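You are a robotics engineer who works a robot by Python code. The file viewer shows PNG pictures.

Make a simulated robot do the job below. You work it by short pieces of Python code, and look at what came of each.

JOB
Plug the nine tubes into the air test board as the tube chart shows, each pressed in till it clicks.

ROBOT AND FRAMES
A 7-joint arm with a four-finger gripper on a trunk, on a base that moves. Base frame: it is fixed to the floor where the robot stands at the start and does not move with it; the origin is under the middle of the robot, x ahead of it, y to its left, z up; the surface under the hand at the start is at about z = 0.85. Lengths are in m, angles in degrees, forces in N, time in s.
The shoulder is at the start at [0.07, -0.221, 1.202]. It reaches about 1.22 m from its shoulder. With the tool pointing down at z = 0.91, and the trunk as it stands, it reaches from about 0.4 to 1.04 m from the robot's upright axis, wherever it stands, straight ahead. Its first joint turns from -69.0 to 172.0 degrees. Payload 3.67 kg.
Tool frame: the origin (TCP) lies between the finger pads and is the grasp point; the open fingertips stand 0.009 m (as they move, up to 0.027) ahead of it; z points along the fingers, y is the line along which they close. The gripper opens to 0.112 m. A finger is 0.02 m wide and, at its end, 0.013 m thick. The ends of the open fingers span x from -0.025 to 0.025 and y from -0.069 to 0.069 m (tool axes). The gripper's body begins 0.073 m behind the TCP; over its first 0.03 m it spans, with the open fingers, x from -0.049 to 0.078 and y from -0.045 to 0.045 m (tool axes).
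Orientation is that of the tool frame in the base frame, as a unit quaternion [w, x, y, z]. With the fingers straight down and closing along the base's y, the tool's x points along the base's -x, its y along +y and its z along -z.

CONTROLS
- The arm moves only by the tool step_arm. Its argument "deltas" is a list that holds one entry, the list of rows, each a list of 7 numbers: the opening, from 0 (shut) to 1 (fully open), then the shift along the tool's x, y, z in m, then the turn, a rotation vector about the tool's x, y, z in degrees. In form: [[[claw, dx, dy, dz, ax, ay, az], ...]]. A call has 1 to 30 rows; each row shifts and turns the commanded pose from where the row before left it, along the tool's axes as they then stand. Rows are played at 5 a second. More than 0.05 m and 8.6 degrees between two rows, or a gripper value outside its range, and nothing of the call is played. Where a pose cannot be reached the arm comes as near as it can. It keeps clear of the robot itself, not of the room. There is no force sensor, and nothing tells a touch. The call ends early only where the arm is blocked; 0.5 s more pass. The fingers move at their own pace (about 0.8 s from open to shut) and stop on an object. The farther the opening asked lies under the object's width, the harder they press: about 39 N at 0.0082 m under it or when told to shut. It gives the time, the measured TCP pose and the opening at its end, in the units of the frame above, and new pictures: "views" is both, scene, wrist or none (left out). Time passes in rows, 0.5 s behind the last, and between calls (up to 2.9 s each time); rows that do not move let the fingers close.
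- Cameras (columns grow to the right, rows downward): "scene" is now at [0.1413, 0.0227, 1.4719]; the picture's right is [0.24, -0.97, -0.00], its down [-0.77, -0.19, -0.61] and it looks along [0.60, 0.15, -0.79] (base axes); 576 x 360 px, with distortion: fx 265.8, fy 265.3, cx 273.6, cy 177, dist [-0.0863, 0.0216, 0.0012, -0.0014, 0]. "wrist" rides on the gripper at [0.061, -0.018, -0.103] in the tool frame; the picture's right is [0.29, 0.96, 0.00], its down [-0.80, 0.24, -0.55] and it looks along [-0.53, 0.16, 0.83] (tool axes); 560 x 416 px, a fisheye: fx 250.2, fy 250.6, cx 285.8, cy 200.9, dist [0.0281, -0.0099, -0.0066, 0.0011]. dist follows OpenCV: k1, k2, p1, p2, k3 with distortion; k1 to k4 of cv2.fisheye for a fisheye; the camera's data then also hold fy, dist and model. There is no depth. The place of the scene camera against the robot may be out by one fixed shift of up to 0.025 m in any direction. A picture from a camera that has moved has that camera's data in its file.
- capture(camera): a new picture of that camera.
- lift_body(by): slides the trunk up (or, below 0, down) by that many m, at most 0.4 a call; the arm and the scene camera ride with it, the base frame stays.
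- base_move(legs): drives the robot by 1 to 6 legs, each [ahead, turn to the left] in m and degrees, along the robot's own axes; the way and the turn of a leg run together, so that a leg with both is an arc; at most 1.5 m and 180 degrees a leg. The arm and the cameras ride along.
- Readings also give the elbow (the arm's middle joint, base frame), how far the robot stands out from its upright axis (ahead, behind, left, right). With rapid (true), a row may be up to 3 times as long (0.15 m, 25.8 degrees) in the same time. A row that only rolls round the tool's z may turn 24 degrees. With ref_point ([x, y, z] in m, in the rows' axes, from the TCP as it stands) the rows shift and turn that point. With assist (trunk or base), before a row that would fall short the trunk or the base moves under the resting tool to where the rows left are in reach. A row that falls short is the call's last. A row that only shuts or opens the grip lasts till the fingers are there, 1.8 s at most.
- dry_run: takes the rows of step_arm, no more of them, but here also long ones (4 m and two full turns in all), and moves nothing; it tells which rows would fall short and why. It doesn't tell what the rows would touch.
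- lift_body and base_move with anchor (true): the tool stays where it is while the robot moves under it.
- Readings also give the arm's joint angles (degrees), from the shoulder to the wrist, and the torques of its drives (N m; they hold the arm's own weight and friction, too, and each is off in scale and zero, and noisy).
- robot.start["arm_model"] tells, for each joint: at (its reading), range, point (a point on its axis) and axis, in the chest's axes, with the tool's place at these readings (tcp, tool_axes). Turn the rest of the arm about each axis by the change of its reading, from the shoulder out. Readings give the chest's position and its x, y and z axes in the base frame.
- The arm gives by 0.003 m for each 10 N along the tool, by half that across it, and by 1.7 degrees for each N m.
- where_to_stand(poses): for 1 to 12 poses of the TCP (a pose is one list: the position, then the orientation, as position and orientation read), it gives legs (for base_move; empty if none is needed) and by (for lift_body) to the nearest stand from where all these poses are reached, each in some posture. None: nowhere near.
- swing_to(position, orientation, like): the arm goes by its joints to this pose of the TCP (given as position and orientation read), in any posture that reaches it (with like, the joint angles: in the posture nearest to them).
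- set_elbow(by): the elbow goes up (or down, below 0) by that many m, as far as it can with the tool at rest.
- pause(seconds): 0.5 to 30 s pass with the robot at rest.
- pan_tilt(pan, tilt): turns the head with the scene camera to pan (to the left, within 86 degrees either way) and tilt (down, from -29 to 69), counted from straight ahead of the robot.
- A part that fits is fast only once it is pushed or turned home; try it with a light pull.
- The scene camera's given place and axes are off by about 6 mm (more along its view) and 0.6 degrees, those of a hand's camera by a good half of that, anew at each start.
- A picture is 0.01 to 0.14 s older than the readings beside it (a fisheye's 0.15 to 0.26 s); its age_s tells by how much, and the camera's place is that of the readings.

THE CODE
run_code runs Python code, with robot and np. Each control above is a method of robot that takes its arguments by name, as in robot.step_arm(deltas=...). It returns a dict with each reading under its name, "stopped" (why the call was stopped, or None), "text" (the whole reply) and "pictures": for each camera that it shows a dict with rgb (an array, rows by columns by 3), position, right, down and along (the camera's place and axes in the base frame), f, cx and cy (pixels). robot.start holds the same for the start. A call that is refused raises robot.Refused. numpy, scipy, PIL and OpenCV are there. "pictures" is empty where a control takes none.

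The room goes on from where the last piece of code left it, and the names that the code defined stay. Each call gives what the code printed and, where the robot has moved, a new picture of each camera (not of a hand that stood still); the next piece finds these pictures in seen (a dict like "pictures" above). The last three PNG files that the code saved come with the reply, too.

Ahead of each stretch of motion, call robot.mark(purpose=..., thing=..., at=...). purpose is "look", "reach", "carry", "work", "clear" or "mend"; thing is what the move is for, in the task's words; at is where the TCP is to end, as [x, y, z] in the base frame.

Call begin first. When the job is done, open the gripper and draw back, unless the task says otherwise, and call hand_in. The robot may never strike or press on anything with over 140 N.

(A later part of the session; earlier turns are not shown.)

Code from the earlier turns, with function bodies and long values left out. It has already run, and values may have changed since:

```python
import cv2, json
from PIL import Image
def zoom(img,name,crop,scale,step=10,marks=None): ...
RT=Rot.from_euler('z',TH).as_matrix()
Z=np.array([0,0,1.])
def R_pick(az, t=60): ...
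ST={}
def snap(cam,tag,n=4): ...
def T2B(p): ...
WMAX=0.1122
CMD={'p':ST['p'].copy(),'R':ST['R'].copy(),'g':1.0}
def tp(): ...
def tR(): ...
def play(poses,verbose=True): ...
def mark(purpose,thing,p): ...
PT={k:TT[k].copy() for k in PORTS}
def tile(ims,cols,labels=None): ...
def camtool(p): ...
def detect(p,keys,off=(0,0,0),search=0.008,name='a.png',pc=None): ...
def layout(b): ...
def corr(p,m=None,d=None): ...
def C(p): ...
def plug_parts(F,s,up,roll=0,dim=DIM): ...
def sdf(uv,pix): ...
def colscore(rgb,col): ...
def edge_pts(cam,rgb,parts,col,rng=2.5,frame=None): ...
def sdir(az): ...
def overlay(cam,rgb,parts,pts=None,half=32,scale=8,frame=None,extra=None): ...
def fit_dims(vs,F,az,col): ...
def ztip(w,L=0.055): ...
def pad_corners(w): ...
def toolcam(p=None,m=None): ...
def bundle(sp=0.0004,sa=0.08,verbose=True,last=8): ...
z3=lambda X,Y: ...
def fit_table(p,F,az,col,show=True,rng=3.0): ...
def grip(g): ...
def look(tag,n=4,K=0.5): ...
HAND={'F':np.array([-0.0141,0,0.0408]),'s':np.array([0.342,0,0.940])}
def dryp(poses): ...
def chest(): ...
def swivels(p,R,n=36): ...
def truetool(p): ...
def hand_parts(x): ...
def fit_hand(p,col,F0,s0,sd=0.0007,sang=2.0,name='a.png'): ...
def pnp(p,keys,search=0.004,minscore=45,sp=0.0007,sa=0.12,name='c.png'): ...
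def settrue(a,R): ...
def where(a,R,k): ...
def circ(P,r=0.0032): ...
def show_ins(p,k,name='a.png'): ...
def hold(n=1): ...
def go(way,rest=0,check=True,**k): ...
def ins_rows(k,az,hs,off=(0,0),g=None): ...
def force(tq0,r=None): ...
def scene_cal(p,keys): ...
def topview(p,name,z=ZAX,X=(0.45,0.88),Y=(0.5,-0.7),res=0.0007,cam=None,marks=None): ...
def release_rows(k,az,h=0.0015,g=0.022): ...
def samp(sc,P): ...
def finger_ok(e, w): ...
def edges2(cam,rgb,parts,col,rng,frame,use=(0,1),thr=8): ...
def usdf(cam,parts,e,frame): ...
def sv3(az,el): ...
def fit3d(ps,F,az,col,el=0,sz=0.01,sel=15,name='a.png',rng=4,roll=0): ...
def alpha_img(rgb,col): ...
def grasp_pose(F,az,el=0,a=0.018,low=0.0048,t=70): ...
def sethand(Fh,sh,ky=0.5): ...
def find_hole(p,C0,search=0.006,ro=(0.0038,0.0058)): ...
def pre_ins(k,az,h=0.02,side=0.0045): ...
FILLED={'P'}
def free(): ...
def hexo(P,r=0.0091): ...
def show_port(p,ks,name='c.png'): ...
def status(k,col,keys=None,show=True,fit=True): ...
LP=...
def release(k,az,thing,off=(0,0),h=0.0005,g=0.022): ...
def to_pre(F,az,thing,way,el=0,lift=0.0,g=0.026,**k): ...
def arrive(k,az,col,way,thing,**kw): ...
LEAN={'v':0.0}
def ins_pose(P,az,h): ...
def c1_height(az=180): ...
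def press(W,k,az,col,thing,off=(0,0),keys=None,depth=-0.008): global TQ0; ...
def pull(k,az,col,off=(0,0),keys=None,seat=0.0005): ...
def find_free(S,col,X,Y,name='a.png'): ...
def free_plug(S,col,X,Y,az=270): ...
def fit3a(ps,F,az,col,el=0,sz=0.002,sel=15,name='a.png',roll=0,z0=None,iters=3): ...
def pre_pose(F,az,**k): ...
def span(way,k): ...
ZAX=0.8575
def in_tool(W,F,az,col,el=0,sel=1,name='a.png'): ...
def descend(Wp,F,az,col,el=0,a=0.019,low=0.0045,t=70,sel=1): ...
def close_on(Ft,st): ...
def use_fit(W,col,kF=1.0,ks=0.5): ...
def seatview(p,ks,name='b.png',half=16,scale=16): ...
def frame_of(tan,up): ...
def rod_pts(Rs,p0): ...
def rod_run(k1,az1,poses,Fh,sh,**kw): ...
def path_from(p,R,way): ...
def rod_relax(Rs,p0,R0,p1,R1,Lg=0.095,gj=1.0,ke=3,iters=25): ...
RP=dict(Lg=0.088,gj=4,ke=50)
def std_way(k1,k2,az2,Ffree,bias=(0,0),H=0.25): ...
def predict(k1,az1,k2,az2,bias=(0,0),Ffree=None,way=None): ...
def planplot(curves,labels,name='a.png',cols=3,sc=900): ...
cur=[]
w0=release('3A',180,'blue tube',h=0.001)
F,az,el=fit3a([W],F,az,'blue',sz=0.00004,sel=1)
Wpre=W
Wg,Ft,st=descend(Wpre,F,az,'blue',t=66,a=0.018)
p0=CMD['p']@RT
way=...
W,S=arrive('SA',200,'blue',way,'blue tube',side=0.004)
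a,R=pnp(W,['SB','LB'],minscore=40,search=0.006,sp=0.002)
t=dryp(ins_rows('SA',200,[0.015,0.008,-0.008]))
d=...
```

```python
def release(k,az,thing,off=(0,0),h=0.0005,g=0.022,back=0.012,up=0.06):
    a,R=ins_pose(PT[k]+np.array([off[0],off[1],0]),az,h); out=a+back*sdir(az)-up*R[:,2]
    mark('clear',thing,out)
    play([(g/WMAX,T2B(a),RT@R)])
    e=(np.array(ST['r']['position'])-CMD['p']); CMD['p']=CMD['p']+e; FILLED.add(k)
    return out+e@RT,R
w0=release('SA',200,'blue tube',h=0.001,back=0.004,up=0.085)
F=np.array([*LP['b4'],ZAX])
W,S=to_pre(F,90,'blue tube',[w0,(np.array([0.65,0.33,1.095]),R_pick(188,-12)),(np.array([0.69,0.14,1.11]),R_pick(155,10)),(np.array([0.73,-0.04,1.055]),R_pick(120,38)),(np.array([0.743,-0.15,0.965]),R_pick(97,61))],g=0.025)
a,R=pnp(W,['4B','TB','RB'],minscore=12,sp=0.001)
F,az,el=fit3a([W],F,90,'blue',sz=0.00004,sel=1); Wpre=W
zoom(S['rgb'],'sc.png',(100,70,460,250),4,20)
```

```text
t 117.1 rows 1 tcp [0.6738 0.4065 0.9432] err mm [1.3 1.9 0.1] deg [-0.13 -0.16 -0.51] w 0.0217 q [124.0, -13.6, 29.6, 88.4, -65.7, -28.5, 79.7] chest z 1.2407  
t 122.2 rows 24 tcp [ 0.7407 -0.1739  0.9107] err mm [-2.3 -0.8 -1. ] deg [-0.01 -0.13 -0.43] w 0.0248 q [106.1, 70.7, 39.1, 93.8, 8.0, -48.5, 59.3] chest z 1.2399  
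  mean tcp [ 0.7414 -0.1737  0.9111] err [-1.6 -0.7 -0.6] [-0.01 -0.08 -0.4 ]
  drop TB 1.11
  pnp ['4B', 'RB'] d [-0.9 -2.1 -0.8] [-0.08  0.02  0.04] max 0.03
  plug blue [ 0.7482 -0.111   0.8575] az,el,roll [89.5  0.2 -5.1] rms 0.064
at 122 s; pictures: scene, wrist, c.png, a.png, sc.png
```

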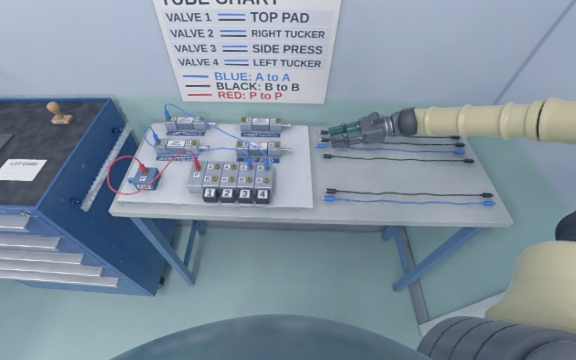

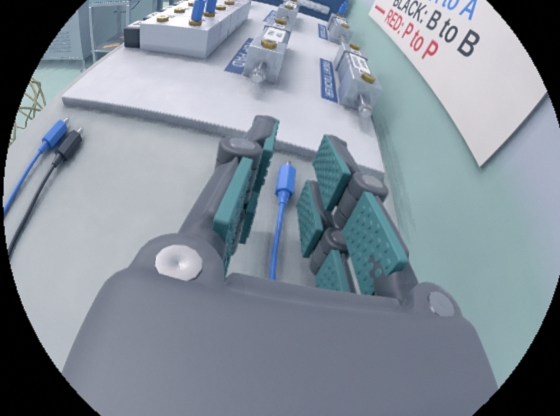

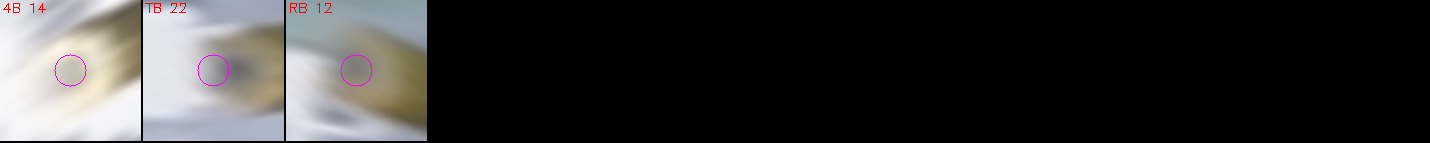

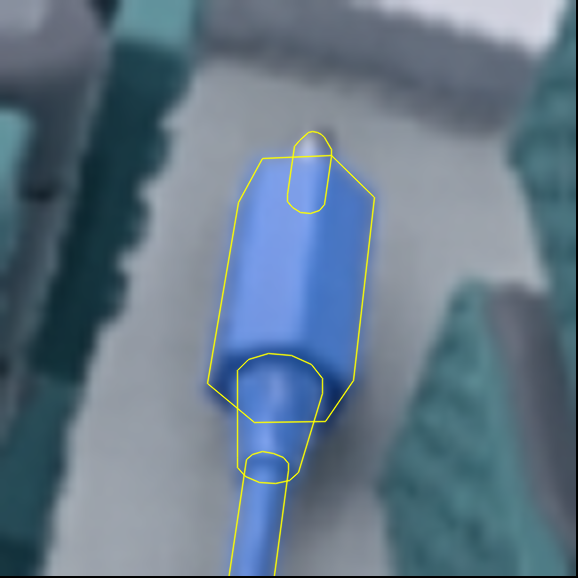

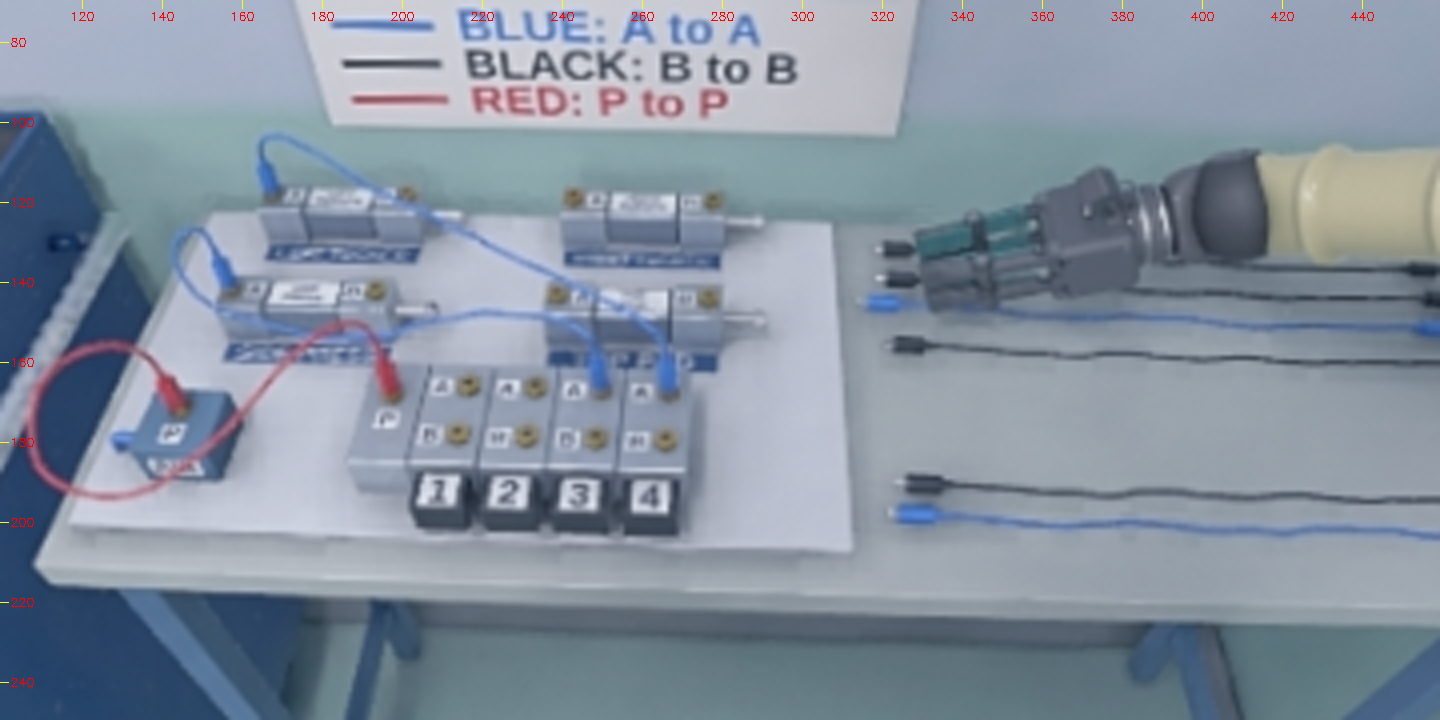

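```python
Wpre['d']=np.r_[T2B([-0.0005,0,-0.0004]),0,0,0]; Wpre['obs']={}
F,az,el=fit3a([Wpre],F,90,'blue',sz=0.00004,sel=1)
Wg,Ft,st=descend(Wpre,F-[0.0015,0,0],az,'blue',a=0.019)
close_on(Ft,st); p0=CMD['p']@RT
LEAN['v']=0; LEAN['v']=float(np.clip((0.8-c1_height()[2])/0.73,1.0,3.0)); print('lean',LEAN['v'],c1_height())
W,S=arrive('2A',180,'blue',[(p0+[-0.003,0.004,0.035],R_pick(92,66)),(np.array([0.64,-0.105,0.985]),R_pick(118,38)),(np.array([0.545,0.0,1.02]),R_pick(150,6)),(np.array([0.545,0.11,1.015]),R_pick(172,-12)),(np.array([0.562,0.149,0.983]),R_pick(180,-18))],'blue tube',side=0.001)
```

```text
plug blue [ 0.7489 -0.1081  0.8575] az,el,roll [89.5  0.3 -5.1] rms 0.067
t 123.6 rows 6 tcp [ 0.7461 -0.1433  0.8838] err mm [-1.   0.6 -1.9] deg [ 0.09  0.01 -0.01] w 0.022 q [100.1, 67.5, 42.8, 92.5, 11.2, -46.5, 56.2] chest z 1.2416  
  mean tcp [ 0.7462 -0.143   0.8843] err [-0.9  0.9 -1.4] [0.11 0.03 0.02]
  plug blue [ 0.7491 -0.1095  0.8575] az,el,roll [89.5  1.4 -7.9] rms 0.089
  F in tool [-0.0141  0.0025  0.0412] s [ 0.363 -0.001  0.932] C0 z 0.8521
t 124.1 rows 1 tcp [ 0.746  -0.1436  0.884 ] err mm [-1.1  0.3 -1.7] deg [0.16 0.08 0.16] w 0.0152 q [100.1, 67.5, 42.8, 92.5, 11.3, -46.6, 56.1] chest z 1.2417  
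lean 2.4250379128846737 [-41.45886491   0.1          0.78822878]
t 128.7 rows 21 tcp [0.5745 0.1516 0.963 ] err mm [-1.3  1.   0.4] deg [ 0.12 -0.04  0.17] w 0.0152 q [141.6, -11.2, 17.3, 122.3, -78.5, -13.9, 113.8] chest z 1.2412  
  mean tcp [0.5749 0.1515 0.9625] err [-1.   1.  -0.1] [0.12 0.03 0.12]
  pnp ['1B', '2B', '3B', '4B'] d [-1.4  0.4 -0.1] [-0.04  0.01  0.04] max 0.07
  pin off 2A: [-2.7  0.5] mm, face height 19.7 mm, lean [-2.5  0.1] deg
  in hand F [-0.0147 -0.0003  0.0409] pitch,yaw,roll [21.4 -1.  -1.9] tip [-0.0114 -0.0005  0.0492] n 47 rms 0.28
at 129 s; pictures: scene, wrist, a.png, c.png, sc.png
```

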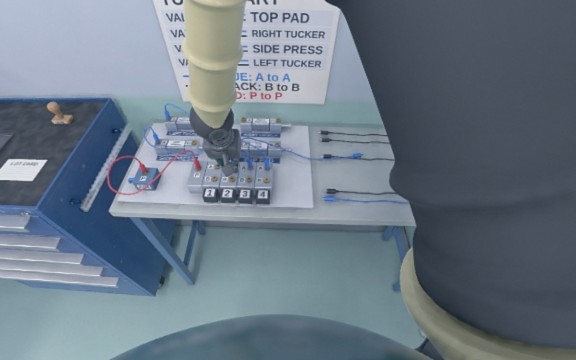

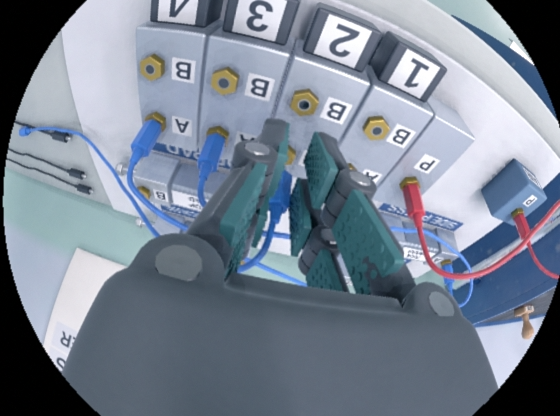

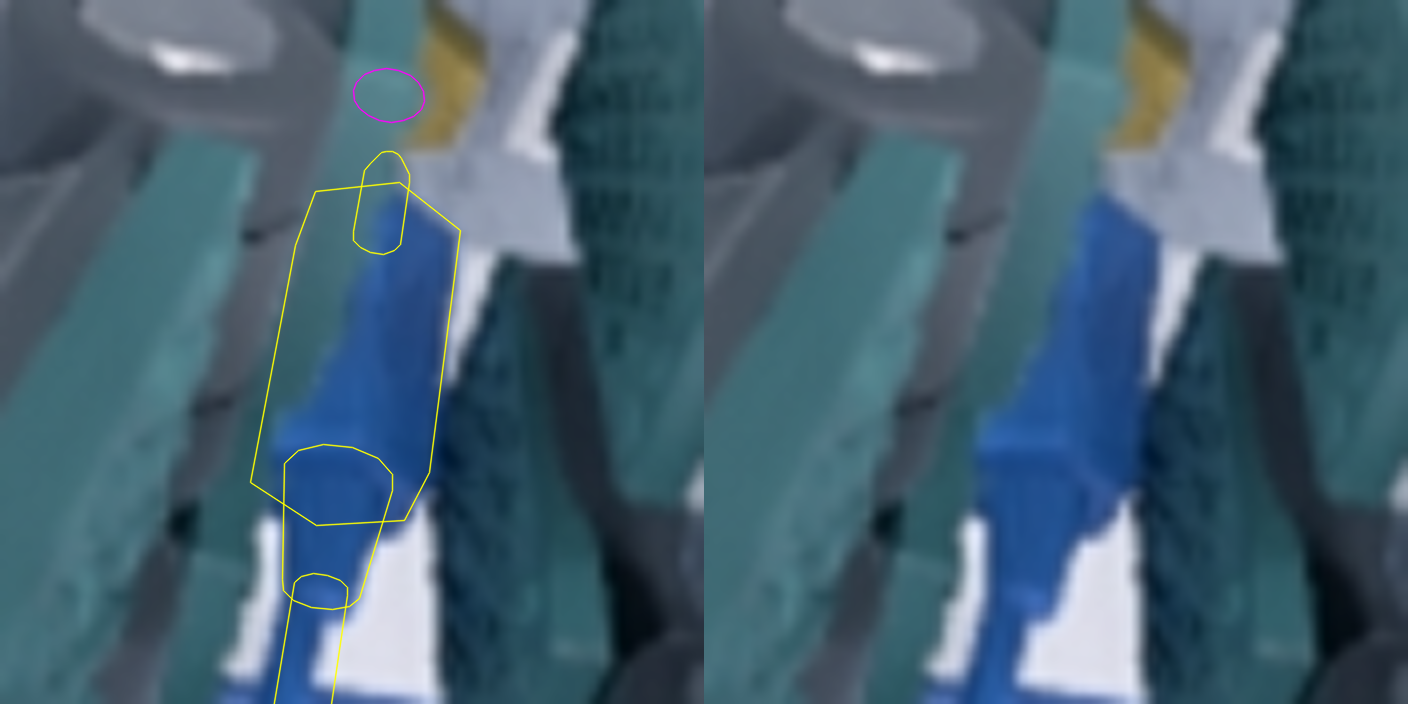

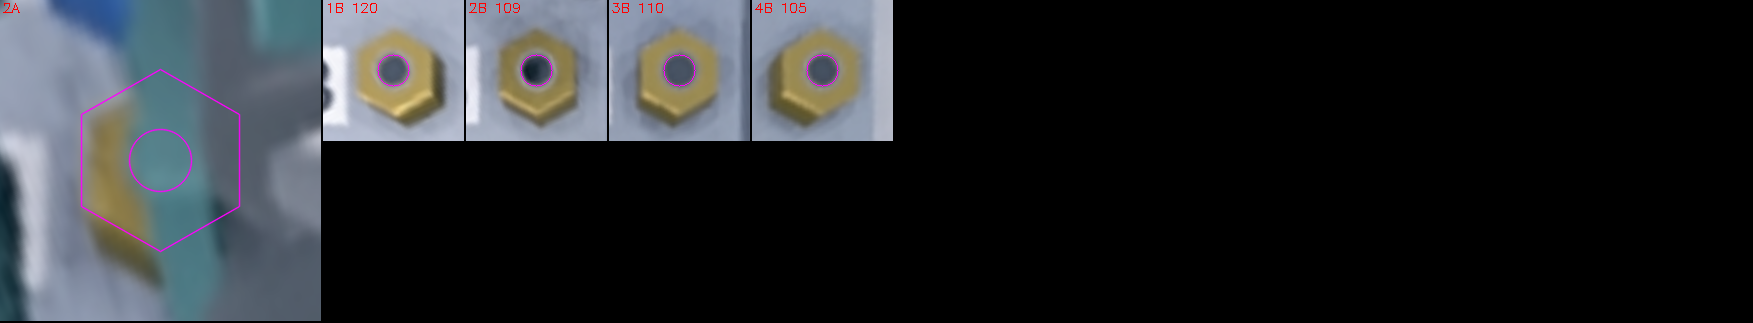

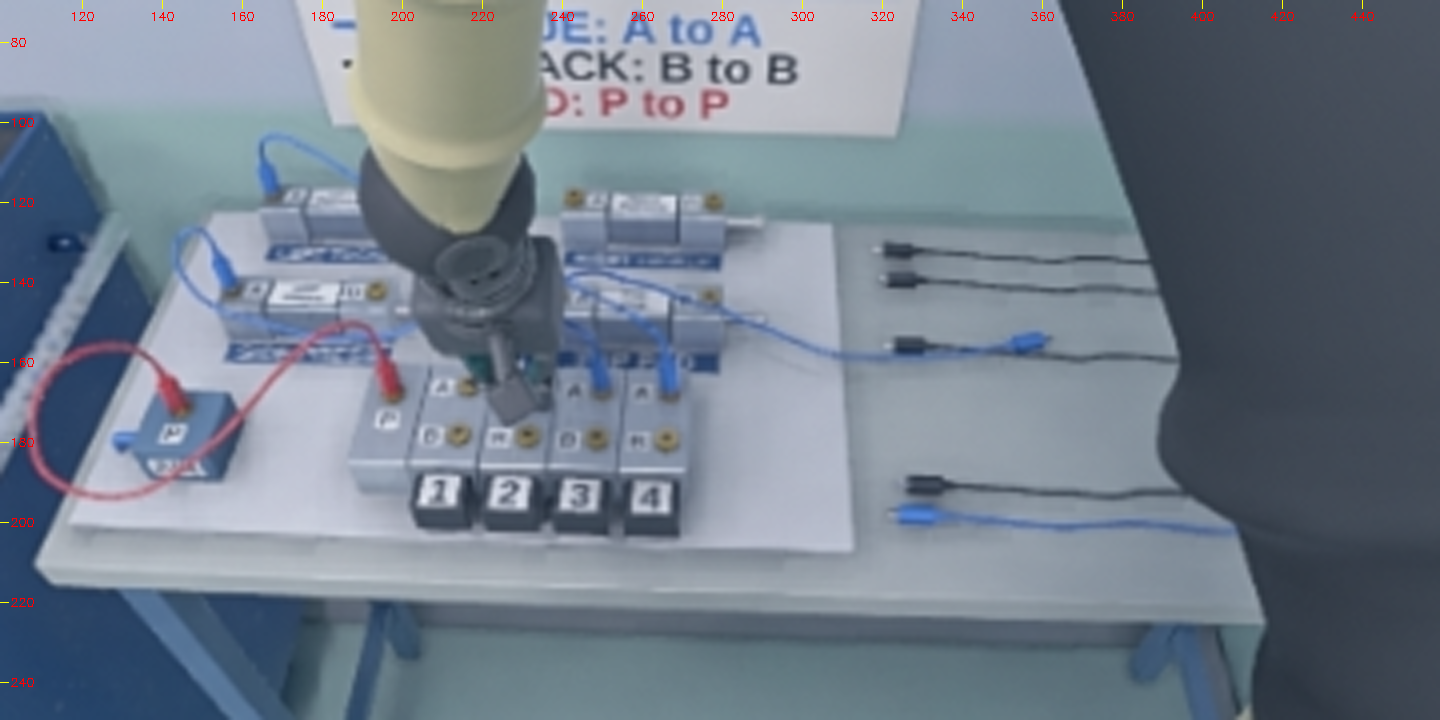

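```python
use_fit(W,'blue',kF=1.0)
settrue(*truetool(W)); t=dryp(ins_rows('2A',180,[0.015,0.008,-0.008])); print(t); assert t=='every row is in reach'
d=press(W,'2A',180,'blue','blue tube')
if d[2]<3: d=pull('2A',180,'blue',seat=d[2]*1e-3)
S=snap('scene','2A in'); im=np.array(Image.open('a.png')); Image.fromarray(im).save('b.png')
F,az=free_plug(S,'blue',(0.66,0.75),(-0.17,-0.35),az=285)
```

```text
in hand F [-0.0147 -0.0003  0.0409] pitch,yaw,roll [21.4 -1.  -1.9] tip [-0.0114 -0.0005  0.0492] n 47 rms 0.28
every row is in reach
t 131.0 rows 11 tcp [0.5761 0.1527 0.942 ] err mm [0.6 1.2 7.9] deg [ 0.08 -1.18 -0.07] w 0.0152 q [138.2, -9.1, 18.5, 122.2, -94.4, -17.0, 128.6] chest z 1.2403  
  mean tcp [0.5764 0.1518 0.9415] err [1.  0.3 7.4] [ 0.07 -1.18 -0.08]
  pnp ['1B', '2B', '3B', '4B'] d [-1.  -0.6  0.1] [-0.    0.01  0.04] max 0.12
  >> face off 2A: [ 0.8 -0.3  0. ] mm  force 17.1
t 132.1 rows 5 tcp [0.5759 0.1509 0.9426] err mm [ 0.4 -0.6 -3. ] deg [0.15 0.22 0.15] w 0.0152 q [138.3, -8.2, 18.7, 121.9, -89.7, -16.8, 123.1] chest z 1.2407  
  mean tcp [0.5768 0.1508 0.9418] err [ 1.4 -0.6 -3.8] [0.13 0.15 0.09]
  pnp ['1B', '2B', '3B', '4B'] d [-0.6  0.1  0.5] [0.   0.   0.08] max 0.1
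  >> face off 2A: [ 0.8 -0.3  0.2] mm  force -8.0
  plug blue [ 0.7112 -0.253   0.8575] az,el,roll [ 2.861e+02  0.000e+00 -2.000e-01] rms 0.143
at 132 s; pictures: scene, wrist, b.png, a.png
```

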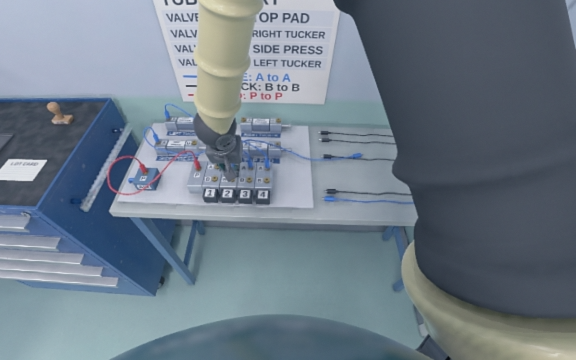

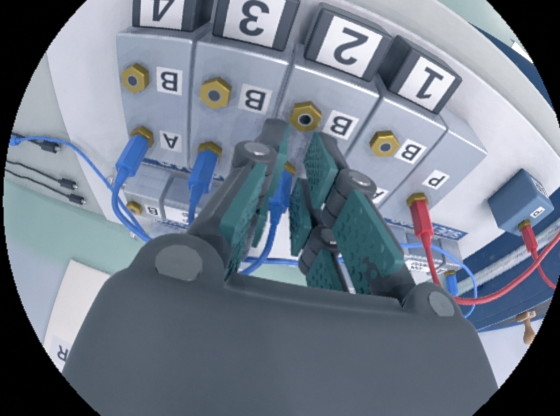

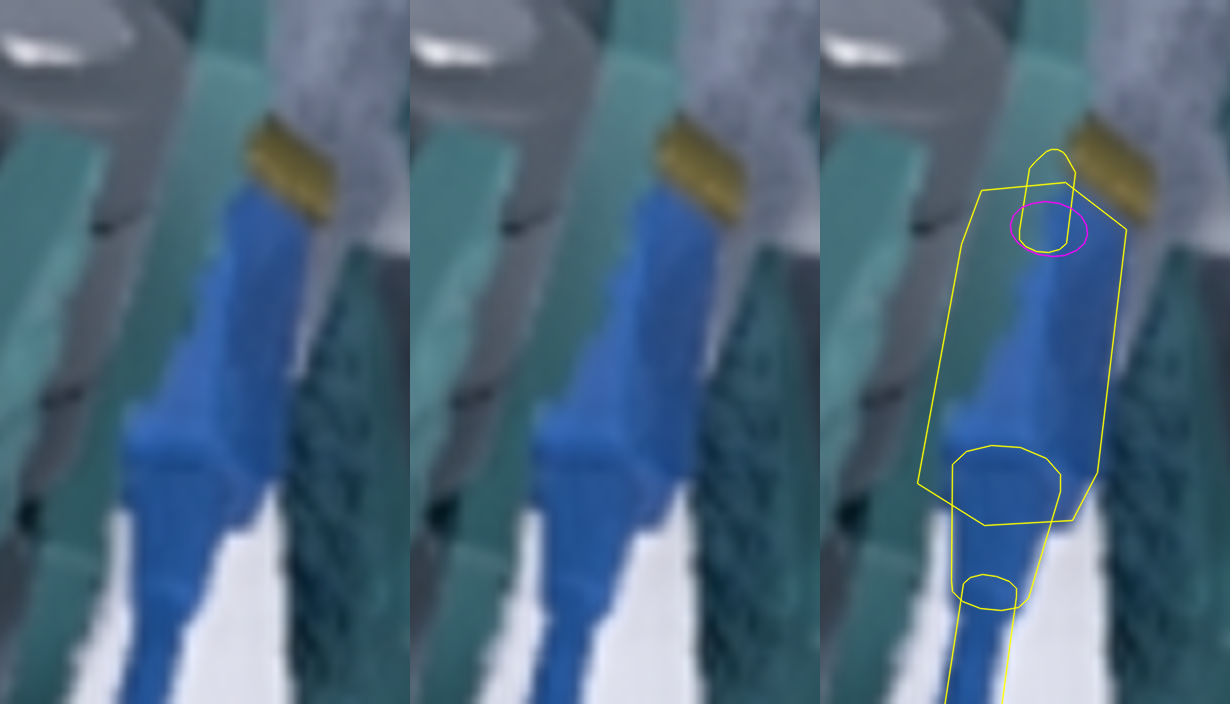

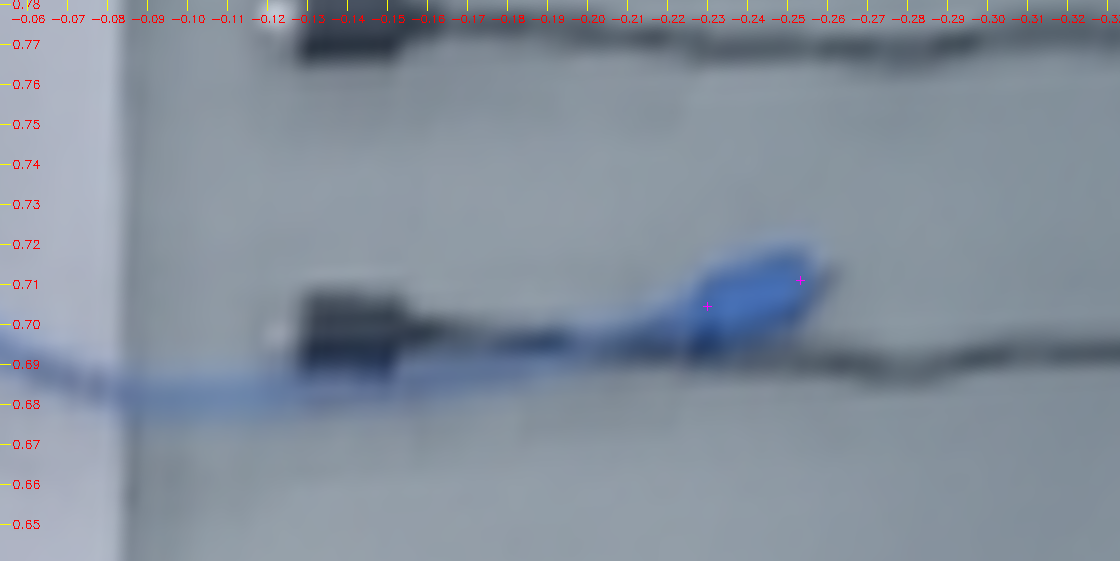

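```python
w0=release('2A',180,'blue tube',h=0.0005,back=0.018,up=0.05)
F=F+[0.002,-0.002,0]
W,S=to_pre(F,az,'blue tube',[w0,(np.array([0.545,0.12,1.04]),R_pick(190,-8)),(np.array([0.60,-0.04,1.06]),R_pick(236,24)),(np.array([0.68,-0.16,0.985]),R_pick(274,53))],t=62,a=0.015,low=0.002)
F,az,el=fit3a([W],F,az,'blue',sz=0.00004,sel=6); Wpre=W
print(fit3a([W,S],F,az,'blue',sz=0.00004,sel=10,name='b.png'))
```

```text
t 132.8 rows 1 tcp [0.5763 0.1506 0.9425] err mm [ 0.9 -0.9 -0.1] deg [ 0.28 -0.28  0.06] w 0.0216 q [138.3, -8.6, 18.4, 122.0, -91.4, -16.5, 125.0] chest z 1.2409  
t 137.6 rows 22 tcp [ 0.7001 -0.2029  0.9202] err mm [-0.2  0.1 -0.1] deg [ 0.18  0.04 -0.2 ] w 0.0257 q [120.6, 17.2, 12.7, 110.4, -94.5, -80.4, -13.0] chest z 1.2394  
  mean tcp [ 0.7006 -0.2033  0.9199] err [ 0.3 -0.3 -0.4] [ 0.17  0.01 -0.13]
  plug blue [ 0.7147 -0.2545  0.8575] az,el,roll [284.9   1.5  -8.1] rms 0.061
  plug blue [ 0.7148 -0.255   0.8575] az,el,roll [285.4   6.6  -9. ] rms 0.097
(array([ 0.71477498, -0.25500528,  0.8574999 ]), np.float64(285.39554840010527), np.float64(6.577114349307298))
at 138 s; pictures: scene, wrist, a.png, b.png
```

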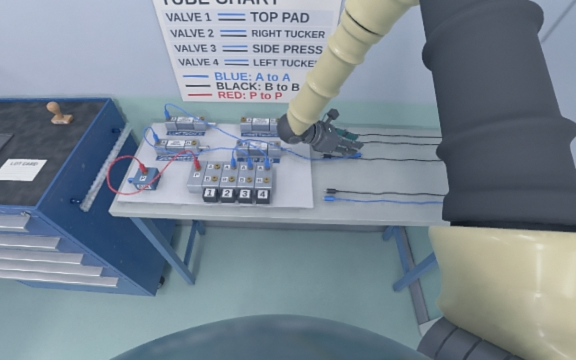

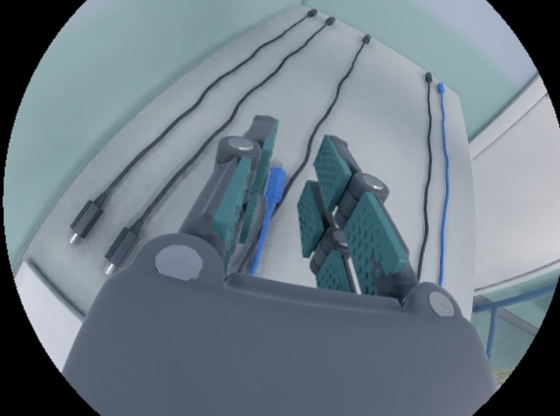

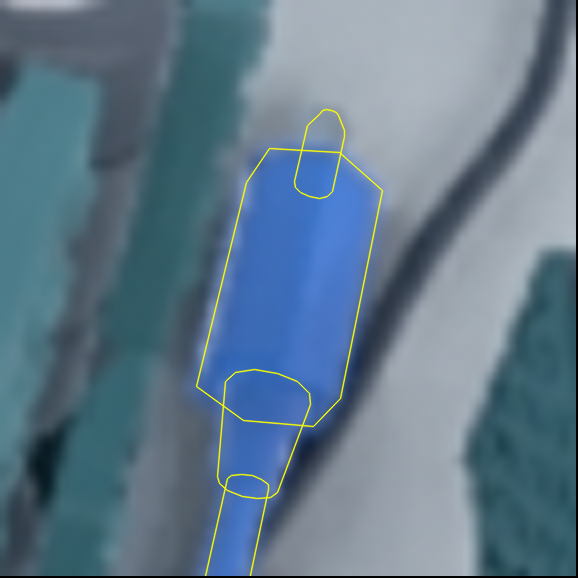

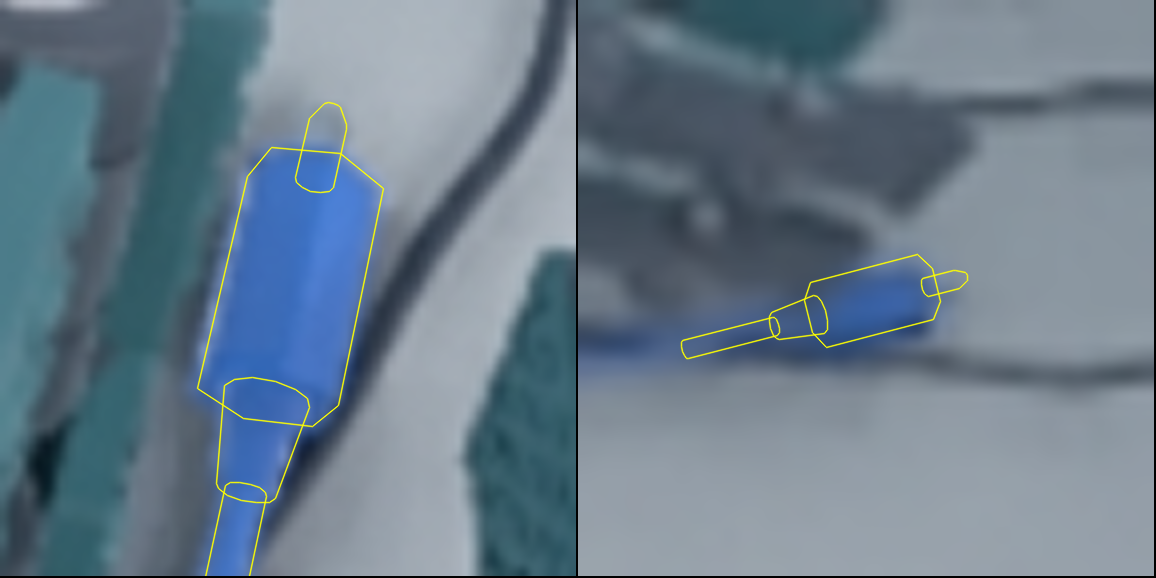

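```python
F,az,el=fit3a([Wpre],F,az,'blue',sz=0.00004,sel=1,roll=-8)
Wg,Ft,st=descend(Wpre,F,az,'blue',t=62,a=0.015,low=0.0023)
close_on(Ft,st); p0=CMD['p']@RT; LEAN['v']=1.0
mark('carry','blue tube',ins_pose(PT['RA'],190,0.0)[0])
go([(p0+[-0.002,0.008,0.04],R_pick(az-2,58))],rest=1)
W=look('lifted'); Fh,sh,im=fit_hand(W,'blue',HAND['F'],HAND['s']); Image.fromarray(im).save('b.png')
way=[(np.array([0.68,-0.10,1.07]),R_pick(262,30)),(np.array([0.69,0.05,1.17]),R_pick(228,-5)),(np.array([0.75,0.15,1.12]),R_pick(197,-24)),(np.array([0.78,0.145,1.02]),R_pick(190,-27))]
cur=[]
for az2 in (170,190,215):
    w=way[:2]+[(way[2][0],R_pick(az2+7,-24)),(way[3][0],R_pick(az2,-27))]
    o=rod_run('2A',180,path_from(CMD['p']@RT,RT.T@CMD['R'],w+[ins_pose(PT['RA'],az2,0)]),HAND['F'],HAND['s'],**RP)
    cur.append([(o[len(o)//2],(0,200,200)),(o[-6],(0,150,0)),(o[-1],(0,0,255))])
planplot(cur,['170','190','215'],'c.png',sc=750)
```

```text
plug blue [ 0.7146 -0.2543  0.8575] az,el,roll [ 2.848e+02  1.000e-01 -8.800e+00] rms 0.062
t 139.0 rows 6 tcp [ 0.7075 -0.2276  0.8899] err mm [-0.2  0.5 -0.1] deg [-0.06 -0.04  0.3 ] w 0.0224 q [117.7, 18.2, 11.0, 108.1, -95.9, -79.0, -12.4] chest z 1.2392  
  mean tcp [ 0.7082 -0.2282  0.8899] err [ 0.5 -0.1 -0. ] [-0.12 -0.03  0.19]
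  plug blue [ 0.7148 -0.2543  0.8575] az,el,roll [ 2.852e+02  2.000e-01 -5.900e+00] rms 0.078
  F in tool [-0.016   0.0002  0.0391] s [ 0.47  -0.003  0.882] C0 z 0.8552
t 139.5 rows 1 tcp [ 0.7062 -0.2279  0.8936] err mm [-1.5  0.2  3.6] deg [-0.15 -0.18  0.2 ] w 0.0101 q [117.9, 18.1, 11.0, 108.2, -95.8, -79.2, -12.4] chest z 1.2398  
Traceback (most recent call last):
  File "code70", line 4, in <module>
    close_on(Ft,st); p0=CMD['p']@RT; LEAN['v']=1.0
    ~~~~~~~~^^^^^^^
  File "code54", line 16, in close_on
    grip(0.0); assert 0.013<ST['w']<0.0175,'grip width'
                      ^^^^^^^^^^^^^^^^^^^^
AssertionError: grip width
at 140 s; pictures: scene, wrist, a.png
```

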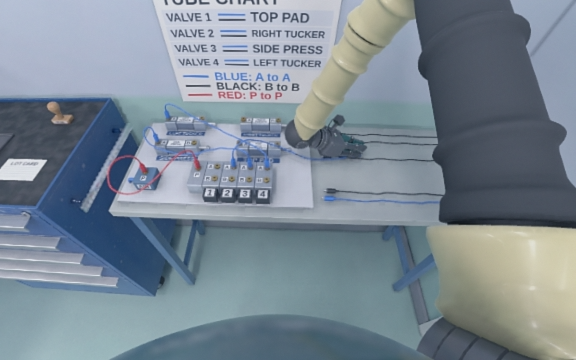

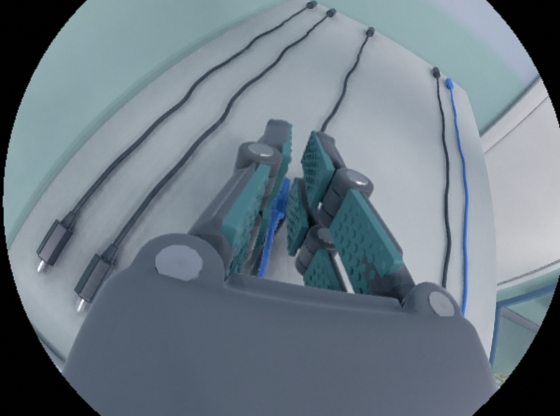

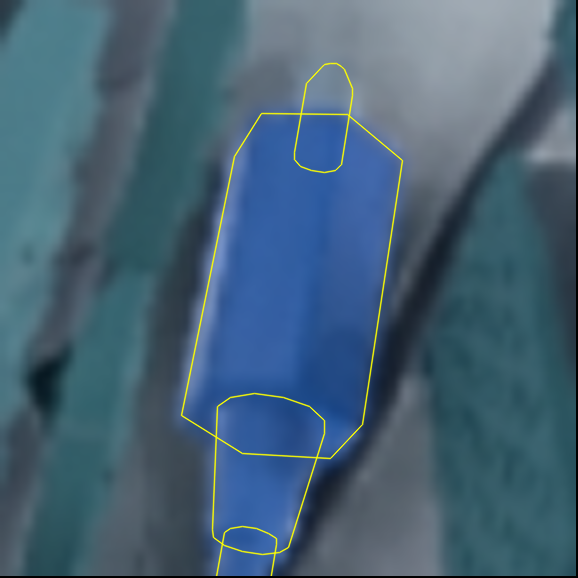

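```python
Wbad=look('bad grip',K=0)
mark('mend','blue tube',CMD['p']@RT)
play([(0.022/WMAX,CMD['p'],CMD['R'])]*2)
W=look('reopened',K=0)
W['d']=np.r_[0.5*(CMD['p']-W['tp2']),0,0,0]
F2,az2,el2=fit3a([W],F,az,'blue',sz=0.00004,sel=1,name='a.png')
ims=[cv2.resize(q['rgb'][140:250,250:320],None,fx=8,fy=8,interpolation=cv2.INTER_CUBIC) for q in (Wg,Wbad,W)]
Image.fromarray(tile(ims,3)).save('b.png')
```

```text
mean tcp [ 0.7072 -0.2273  0.8934] err [-0.5  0.8  3.5] [-0.25 -0.17  0.16]
t 140.5 rows 2 tcp [ 0.7074 -0.228   0.8916] err mm [-0.3  0.1  1.6] deg [-0.43 -0.08  0.16] w 0.0215 q [117.7, 18.0, 11.0, 108.2, -95.9, -79.1, -12.3] chest z 1.2392  
  mean tcp [ 0.7083 -0.2277  0.8916] err [0.6 0.3 1.6] [-0.37 -0.12  0.09]
  plug blue [ 0.715  -0.2547  0.8575] az,el,roll [ 2.852e+02  2.000e-01 -3.300e+00] rms 0.091
at 141 s; pictures: scene, wrist, a.png, b.png
```

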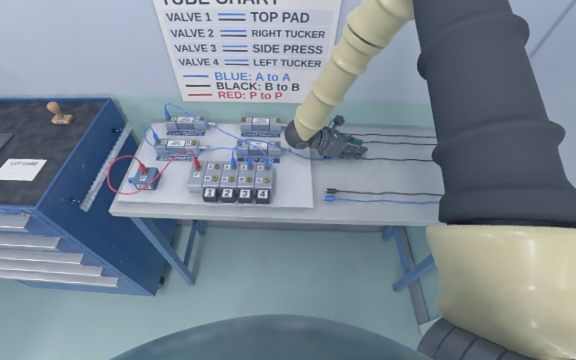

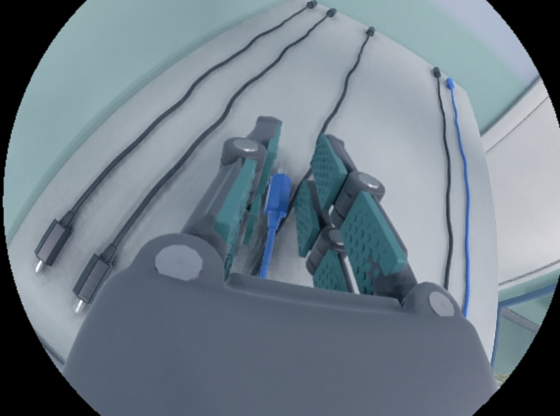

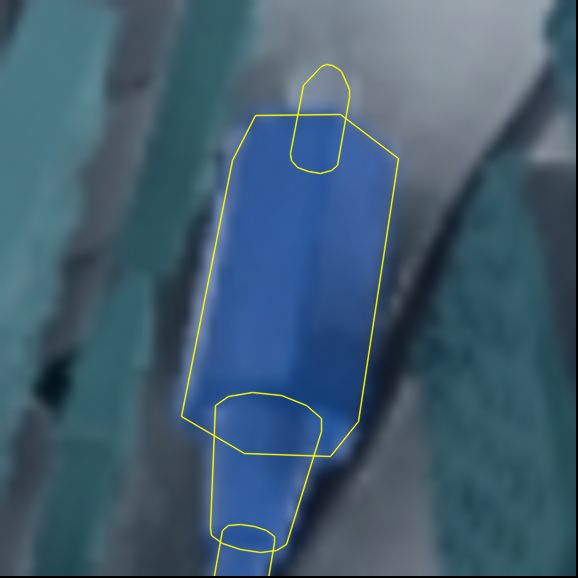

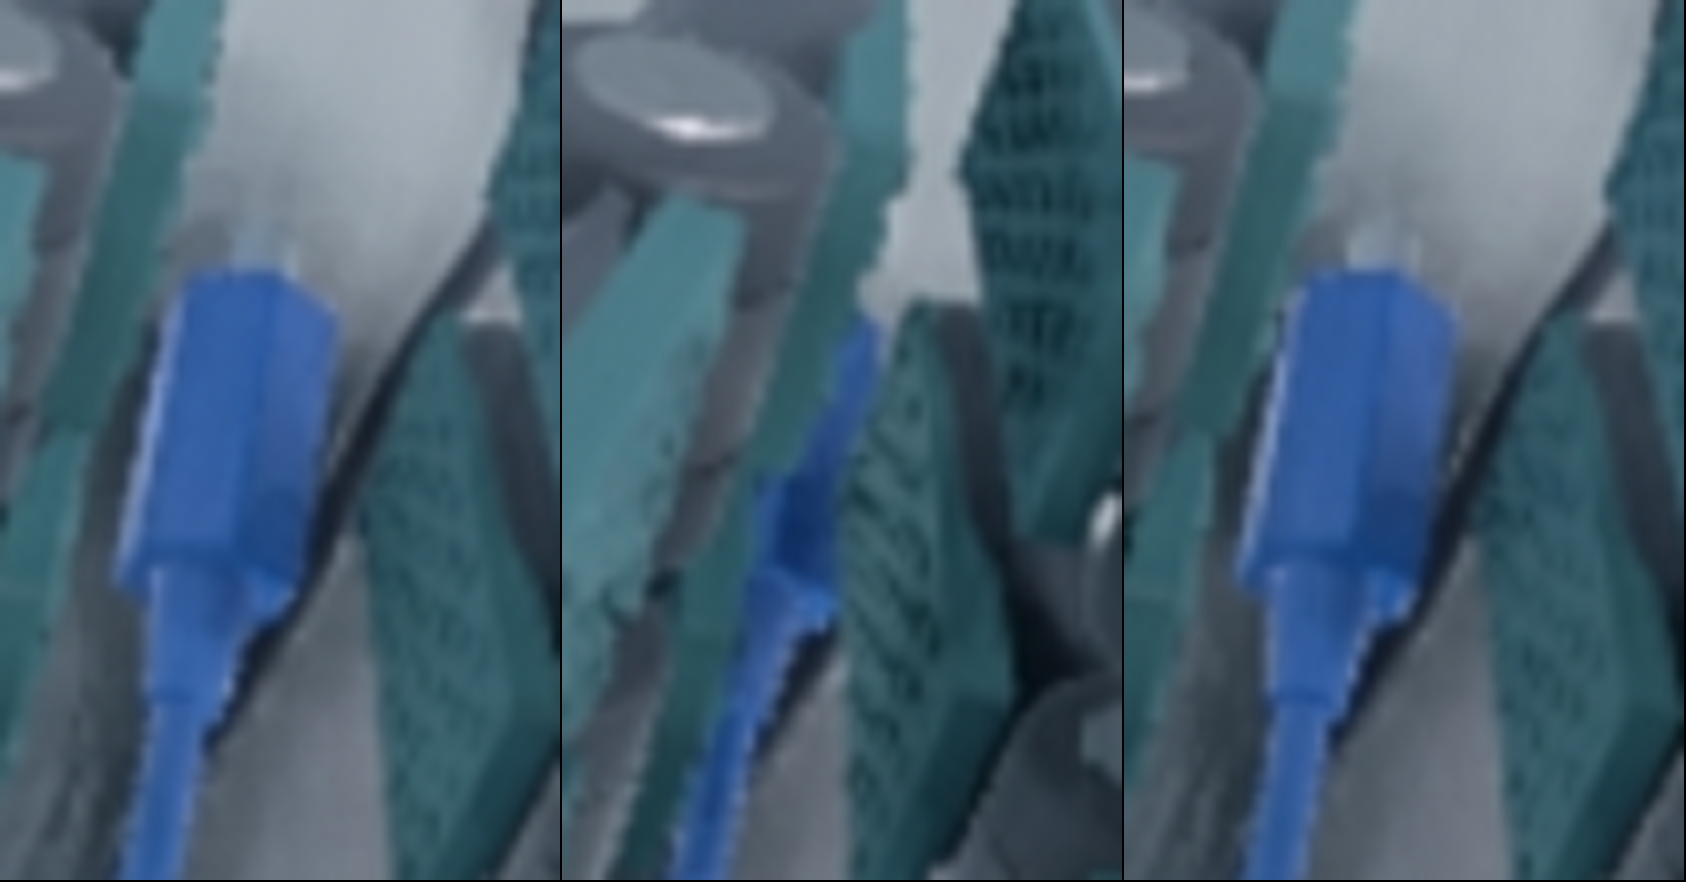

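```python
R=RT.T@CMD['R']; p0=CMD['p']@RT; yv=R[:,1]; print(yv.round(2))
Fn=F2-0.016*yv; gp,gR=grasp_pose(Fn,az2+3,0,a=0.016,low=0.005,t=62)
mark('mend','blue tube',gp)
go([(p0-0.008*yv-0.0008*Z,R),(gp+0.002*Z,gR),(gp,gR)],vs=0.006,rest=2)
W=look('at plug',K=0); W['d']=np.r_[0.3*(CMD['p']-W['tp2']),0,0,0]
Ft,st=in_tool(W,Fn+0.004*yv,az2+3,'blue'); Wg=W
zoom(W['rgb'],'b.png',(230,110,350,260),6)
```

```text
[-0.97 -0.26  0.  ]
t 141.8 rows 6 tcp [ 0.721  -0.2242  0.8883] err mm [-0.7 -0.3  1. ] deg [-0.43  0.07 -0.08] w 0.0215 q [117.2, 17.8, 10.9, 107.3, -98.4, -78.2, -13.7] chest z 1.2395  
  mean tcp [ 0.7217 -0.224   0.8882] err [-0.  -0.1  0.9] [-0.39  0.03 -0.08]
  plug blue [ 0.73   -0.25    0.8575] az,el,roll [ 2.958e+02  1.000e-01 -4.700e+00] rms 0.085
  F in tool [-0.0143  0.0001  0.0383] s [ 0.462 -0.134  0.877] C0 z 0.8532
at 142 s; pictures: scene, wrist, a.png, b.png
```

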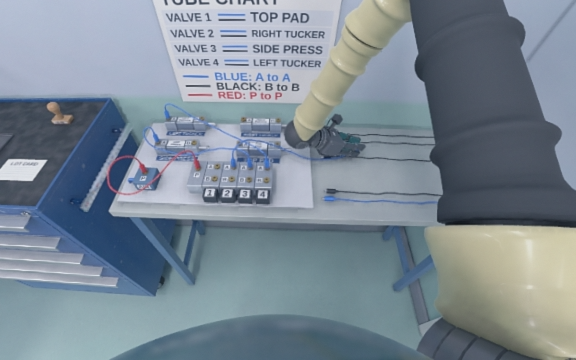

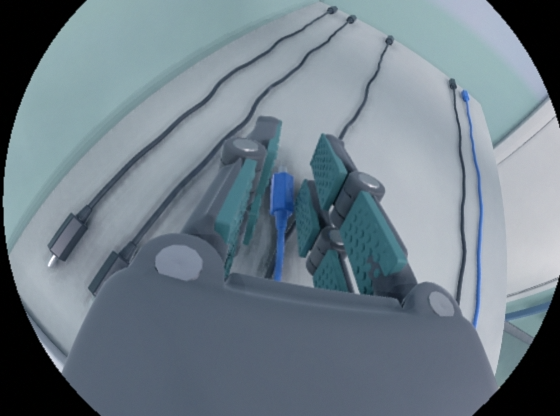

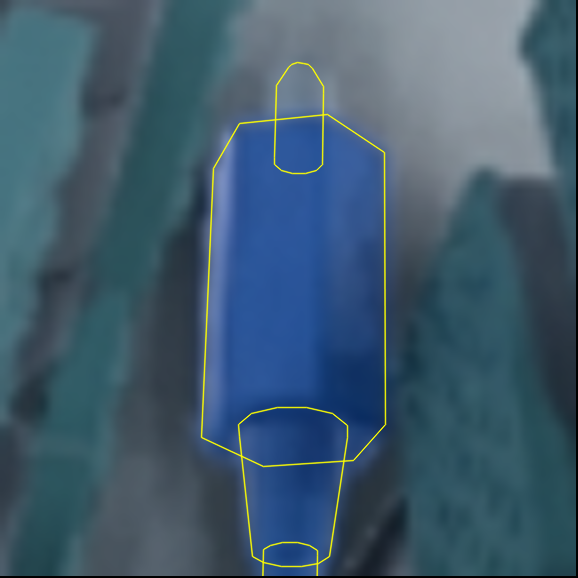

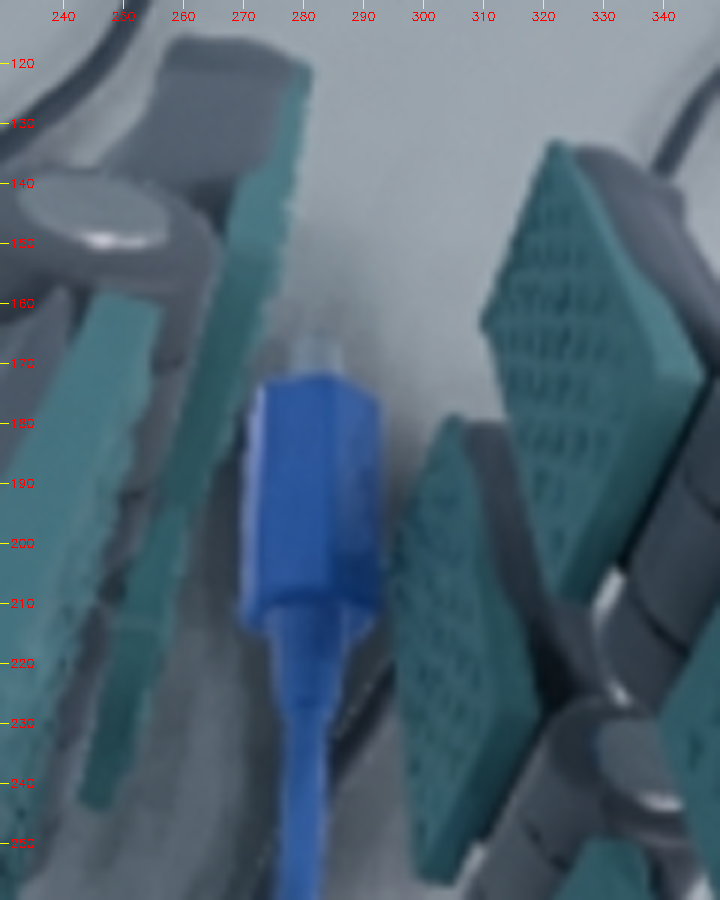

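```python
close_on(Ft,st); p0=CMD['p']@RT; LEAN['v']=1.0
mark('carry','blue tube',ins_pose(PT['RA'],190,0.0)[0])
go([(p0+[-0.003,0.008,0.04],R_pick(286,58))],rest=1)
W=look('lifted'); Fh,sh,im=fit_hand(W,'blue',HAND['F'],HAND['s']); Image.fromarray(im).save('b.png')
way=[(np.array([0.68,-0.10,1.07]),R_pick(262,30)),(np.array([0.69,0.05,1.17]),R_pick(228,-5)),(np.array([0.75,0.15,1.12]),R_pick(197,-24)),(np.array([0.78,0.145,1.02]),R_pick(190,-27))]
cur=[]
for az2 in (170,190,215):
    w=way[:2]+[(way[2][0],R_pick(az2+7,-24)),(way[3][0],R_pick(az2,-27))]
    o=rod_run('2A',180,path_from(CMD['p']@RT,RT.T@CMD['R'],w+[ins_pose(PT['RA'],az2,0)]),HAND['F'],HAND['s'],**RP)
    cur.append([(o[len(o)//2],(0,200,200)),(o[-6],(0,150,0)),(o[-1],(0,0,255))])
planplot(cur,['170','190','215'],'c.png',sc=750)
```

```text
t 142.4 rows 1 tcp [ 0.7212 -0.2245  0.8882] err mm [-0.5 -0.6  0.9] deg [-0.37 -0.01 -0.03] w 0.0158 q [117.2, 17.8, 10.9, 107.3, -98.4, -78.2, -13.7] chest z 1.2395  
t 143.5 rows 3 tcp [ 0.7172 -0.2155  0.9285] err mm [-1.5  0.4  1.2] deg [-0.06 -0.05  0.1 ] w 0.015 q [122.4, 20.2, 12.6, 109.3, -95.1, -77.7, -16.8] chest z 1.2394  
  mean tcp [ 0.7182 -0.2157  0.9285] err [-0.5  0.3  1.3] [-0.04 -0.06  0.08]
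  in hand F [-0.0148 -0.0016  0.0379] pitch,yaw,roll [27.7 -5.4  2.5] tip [-0.0106 -0.0025  0.0459] n 49 rms 0.39
at 143 s; pictures: scene, wrist, b.png, c.png
```

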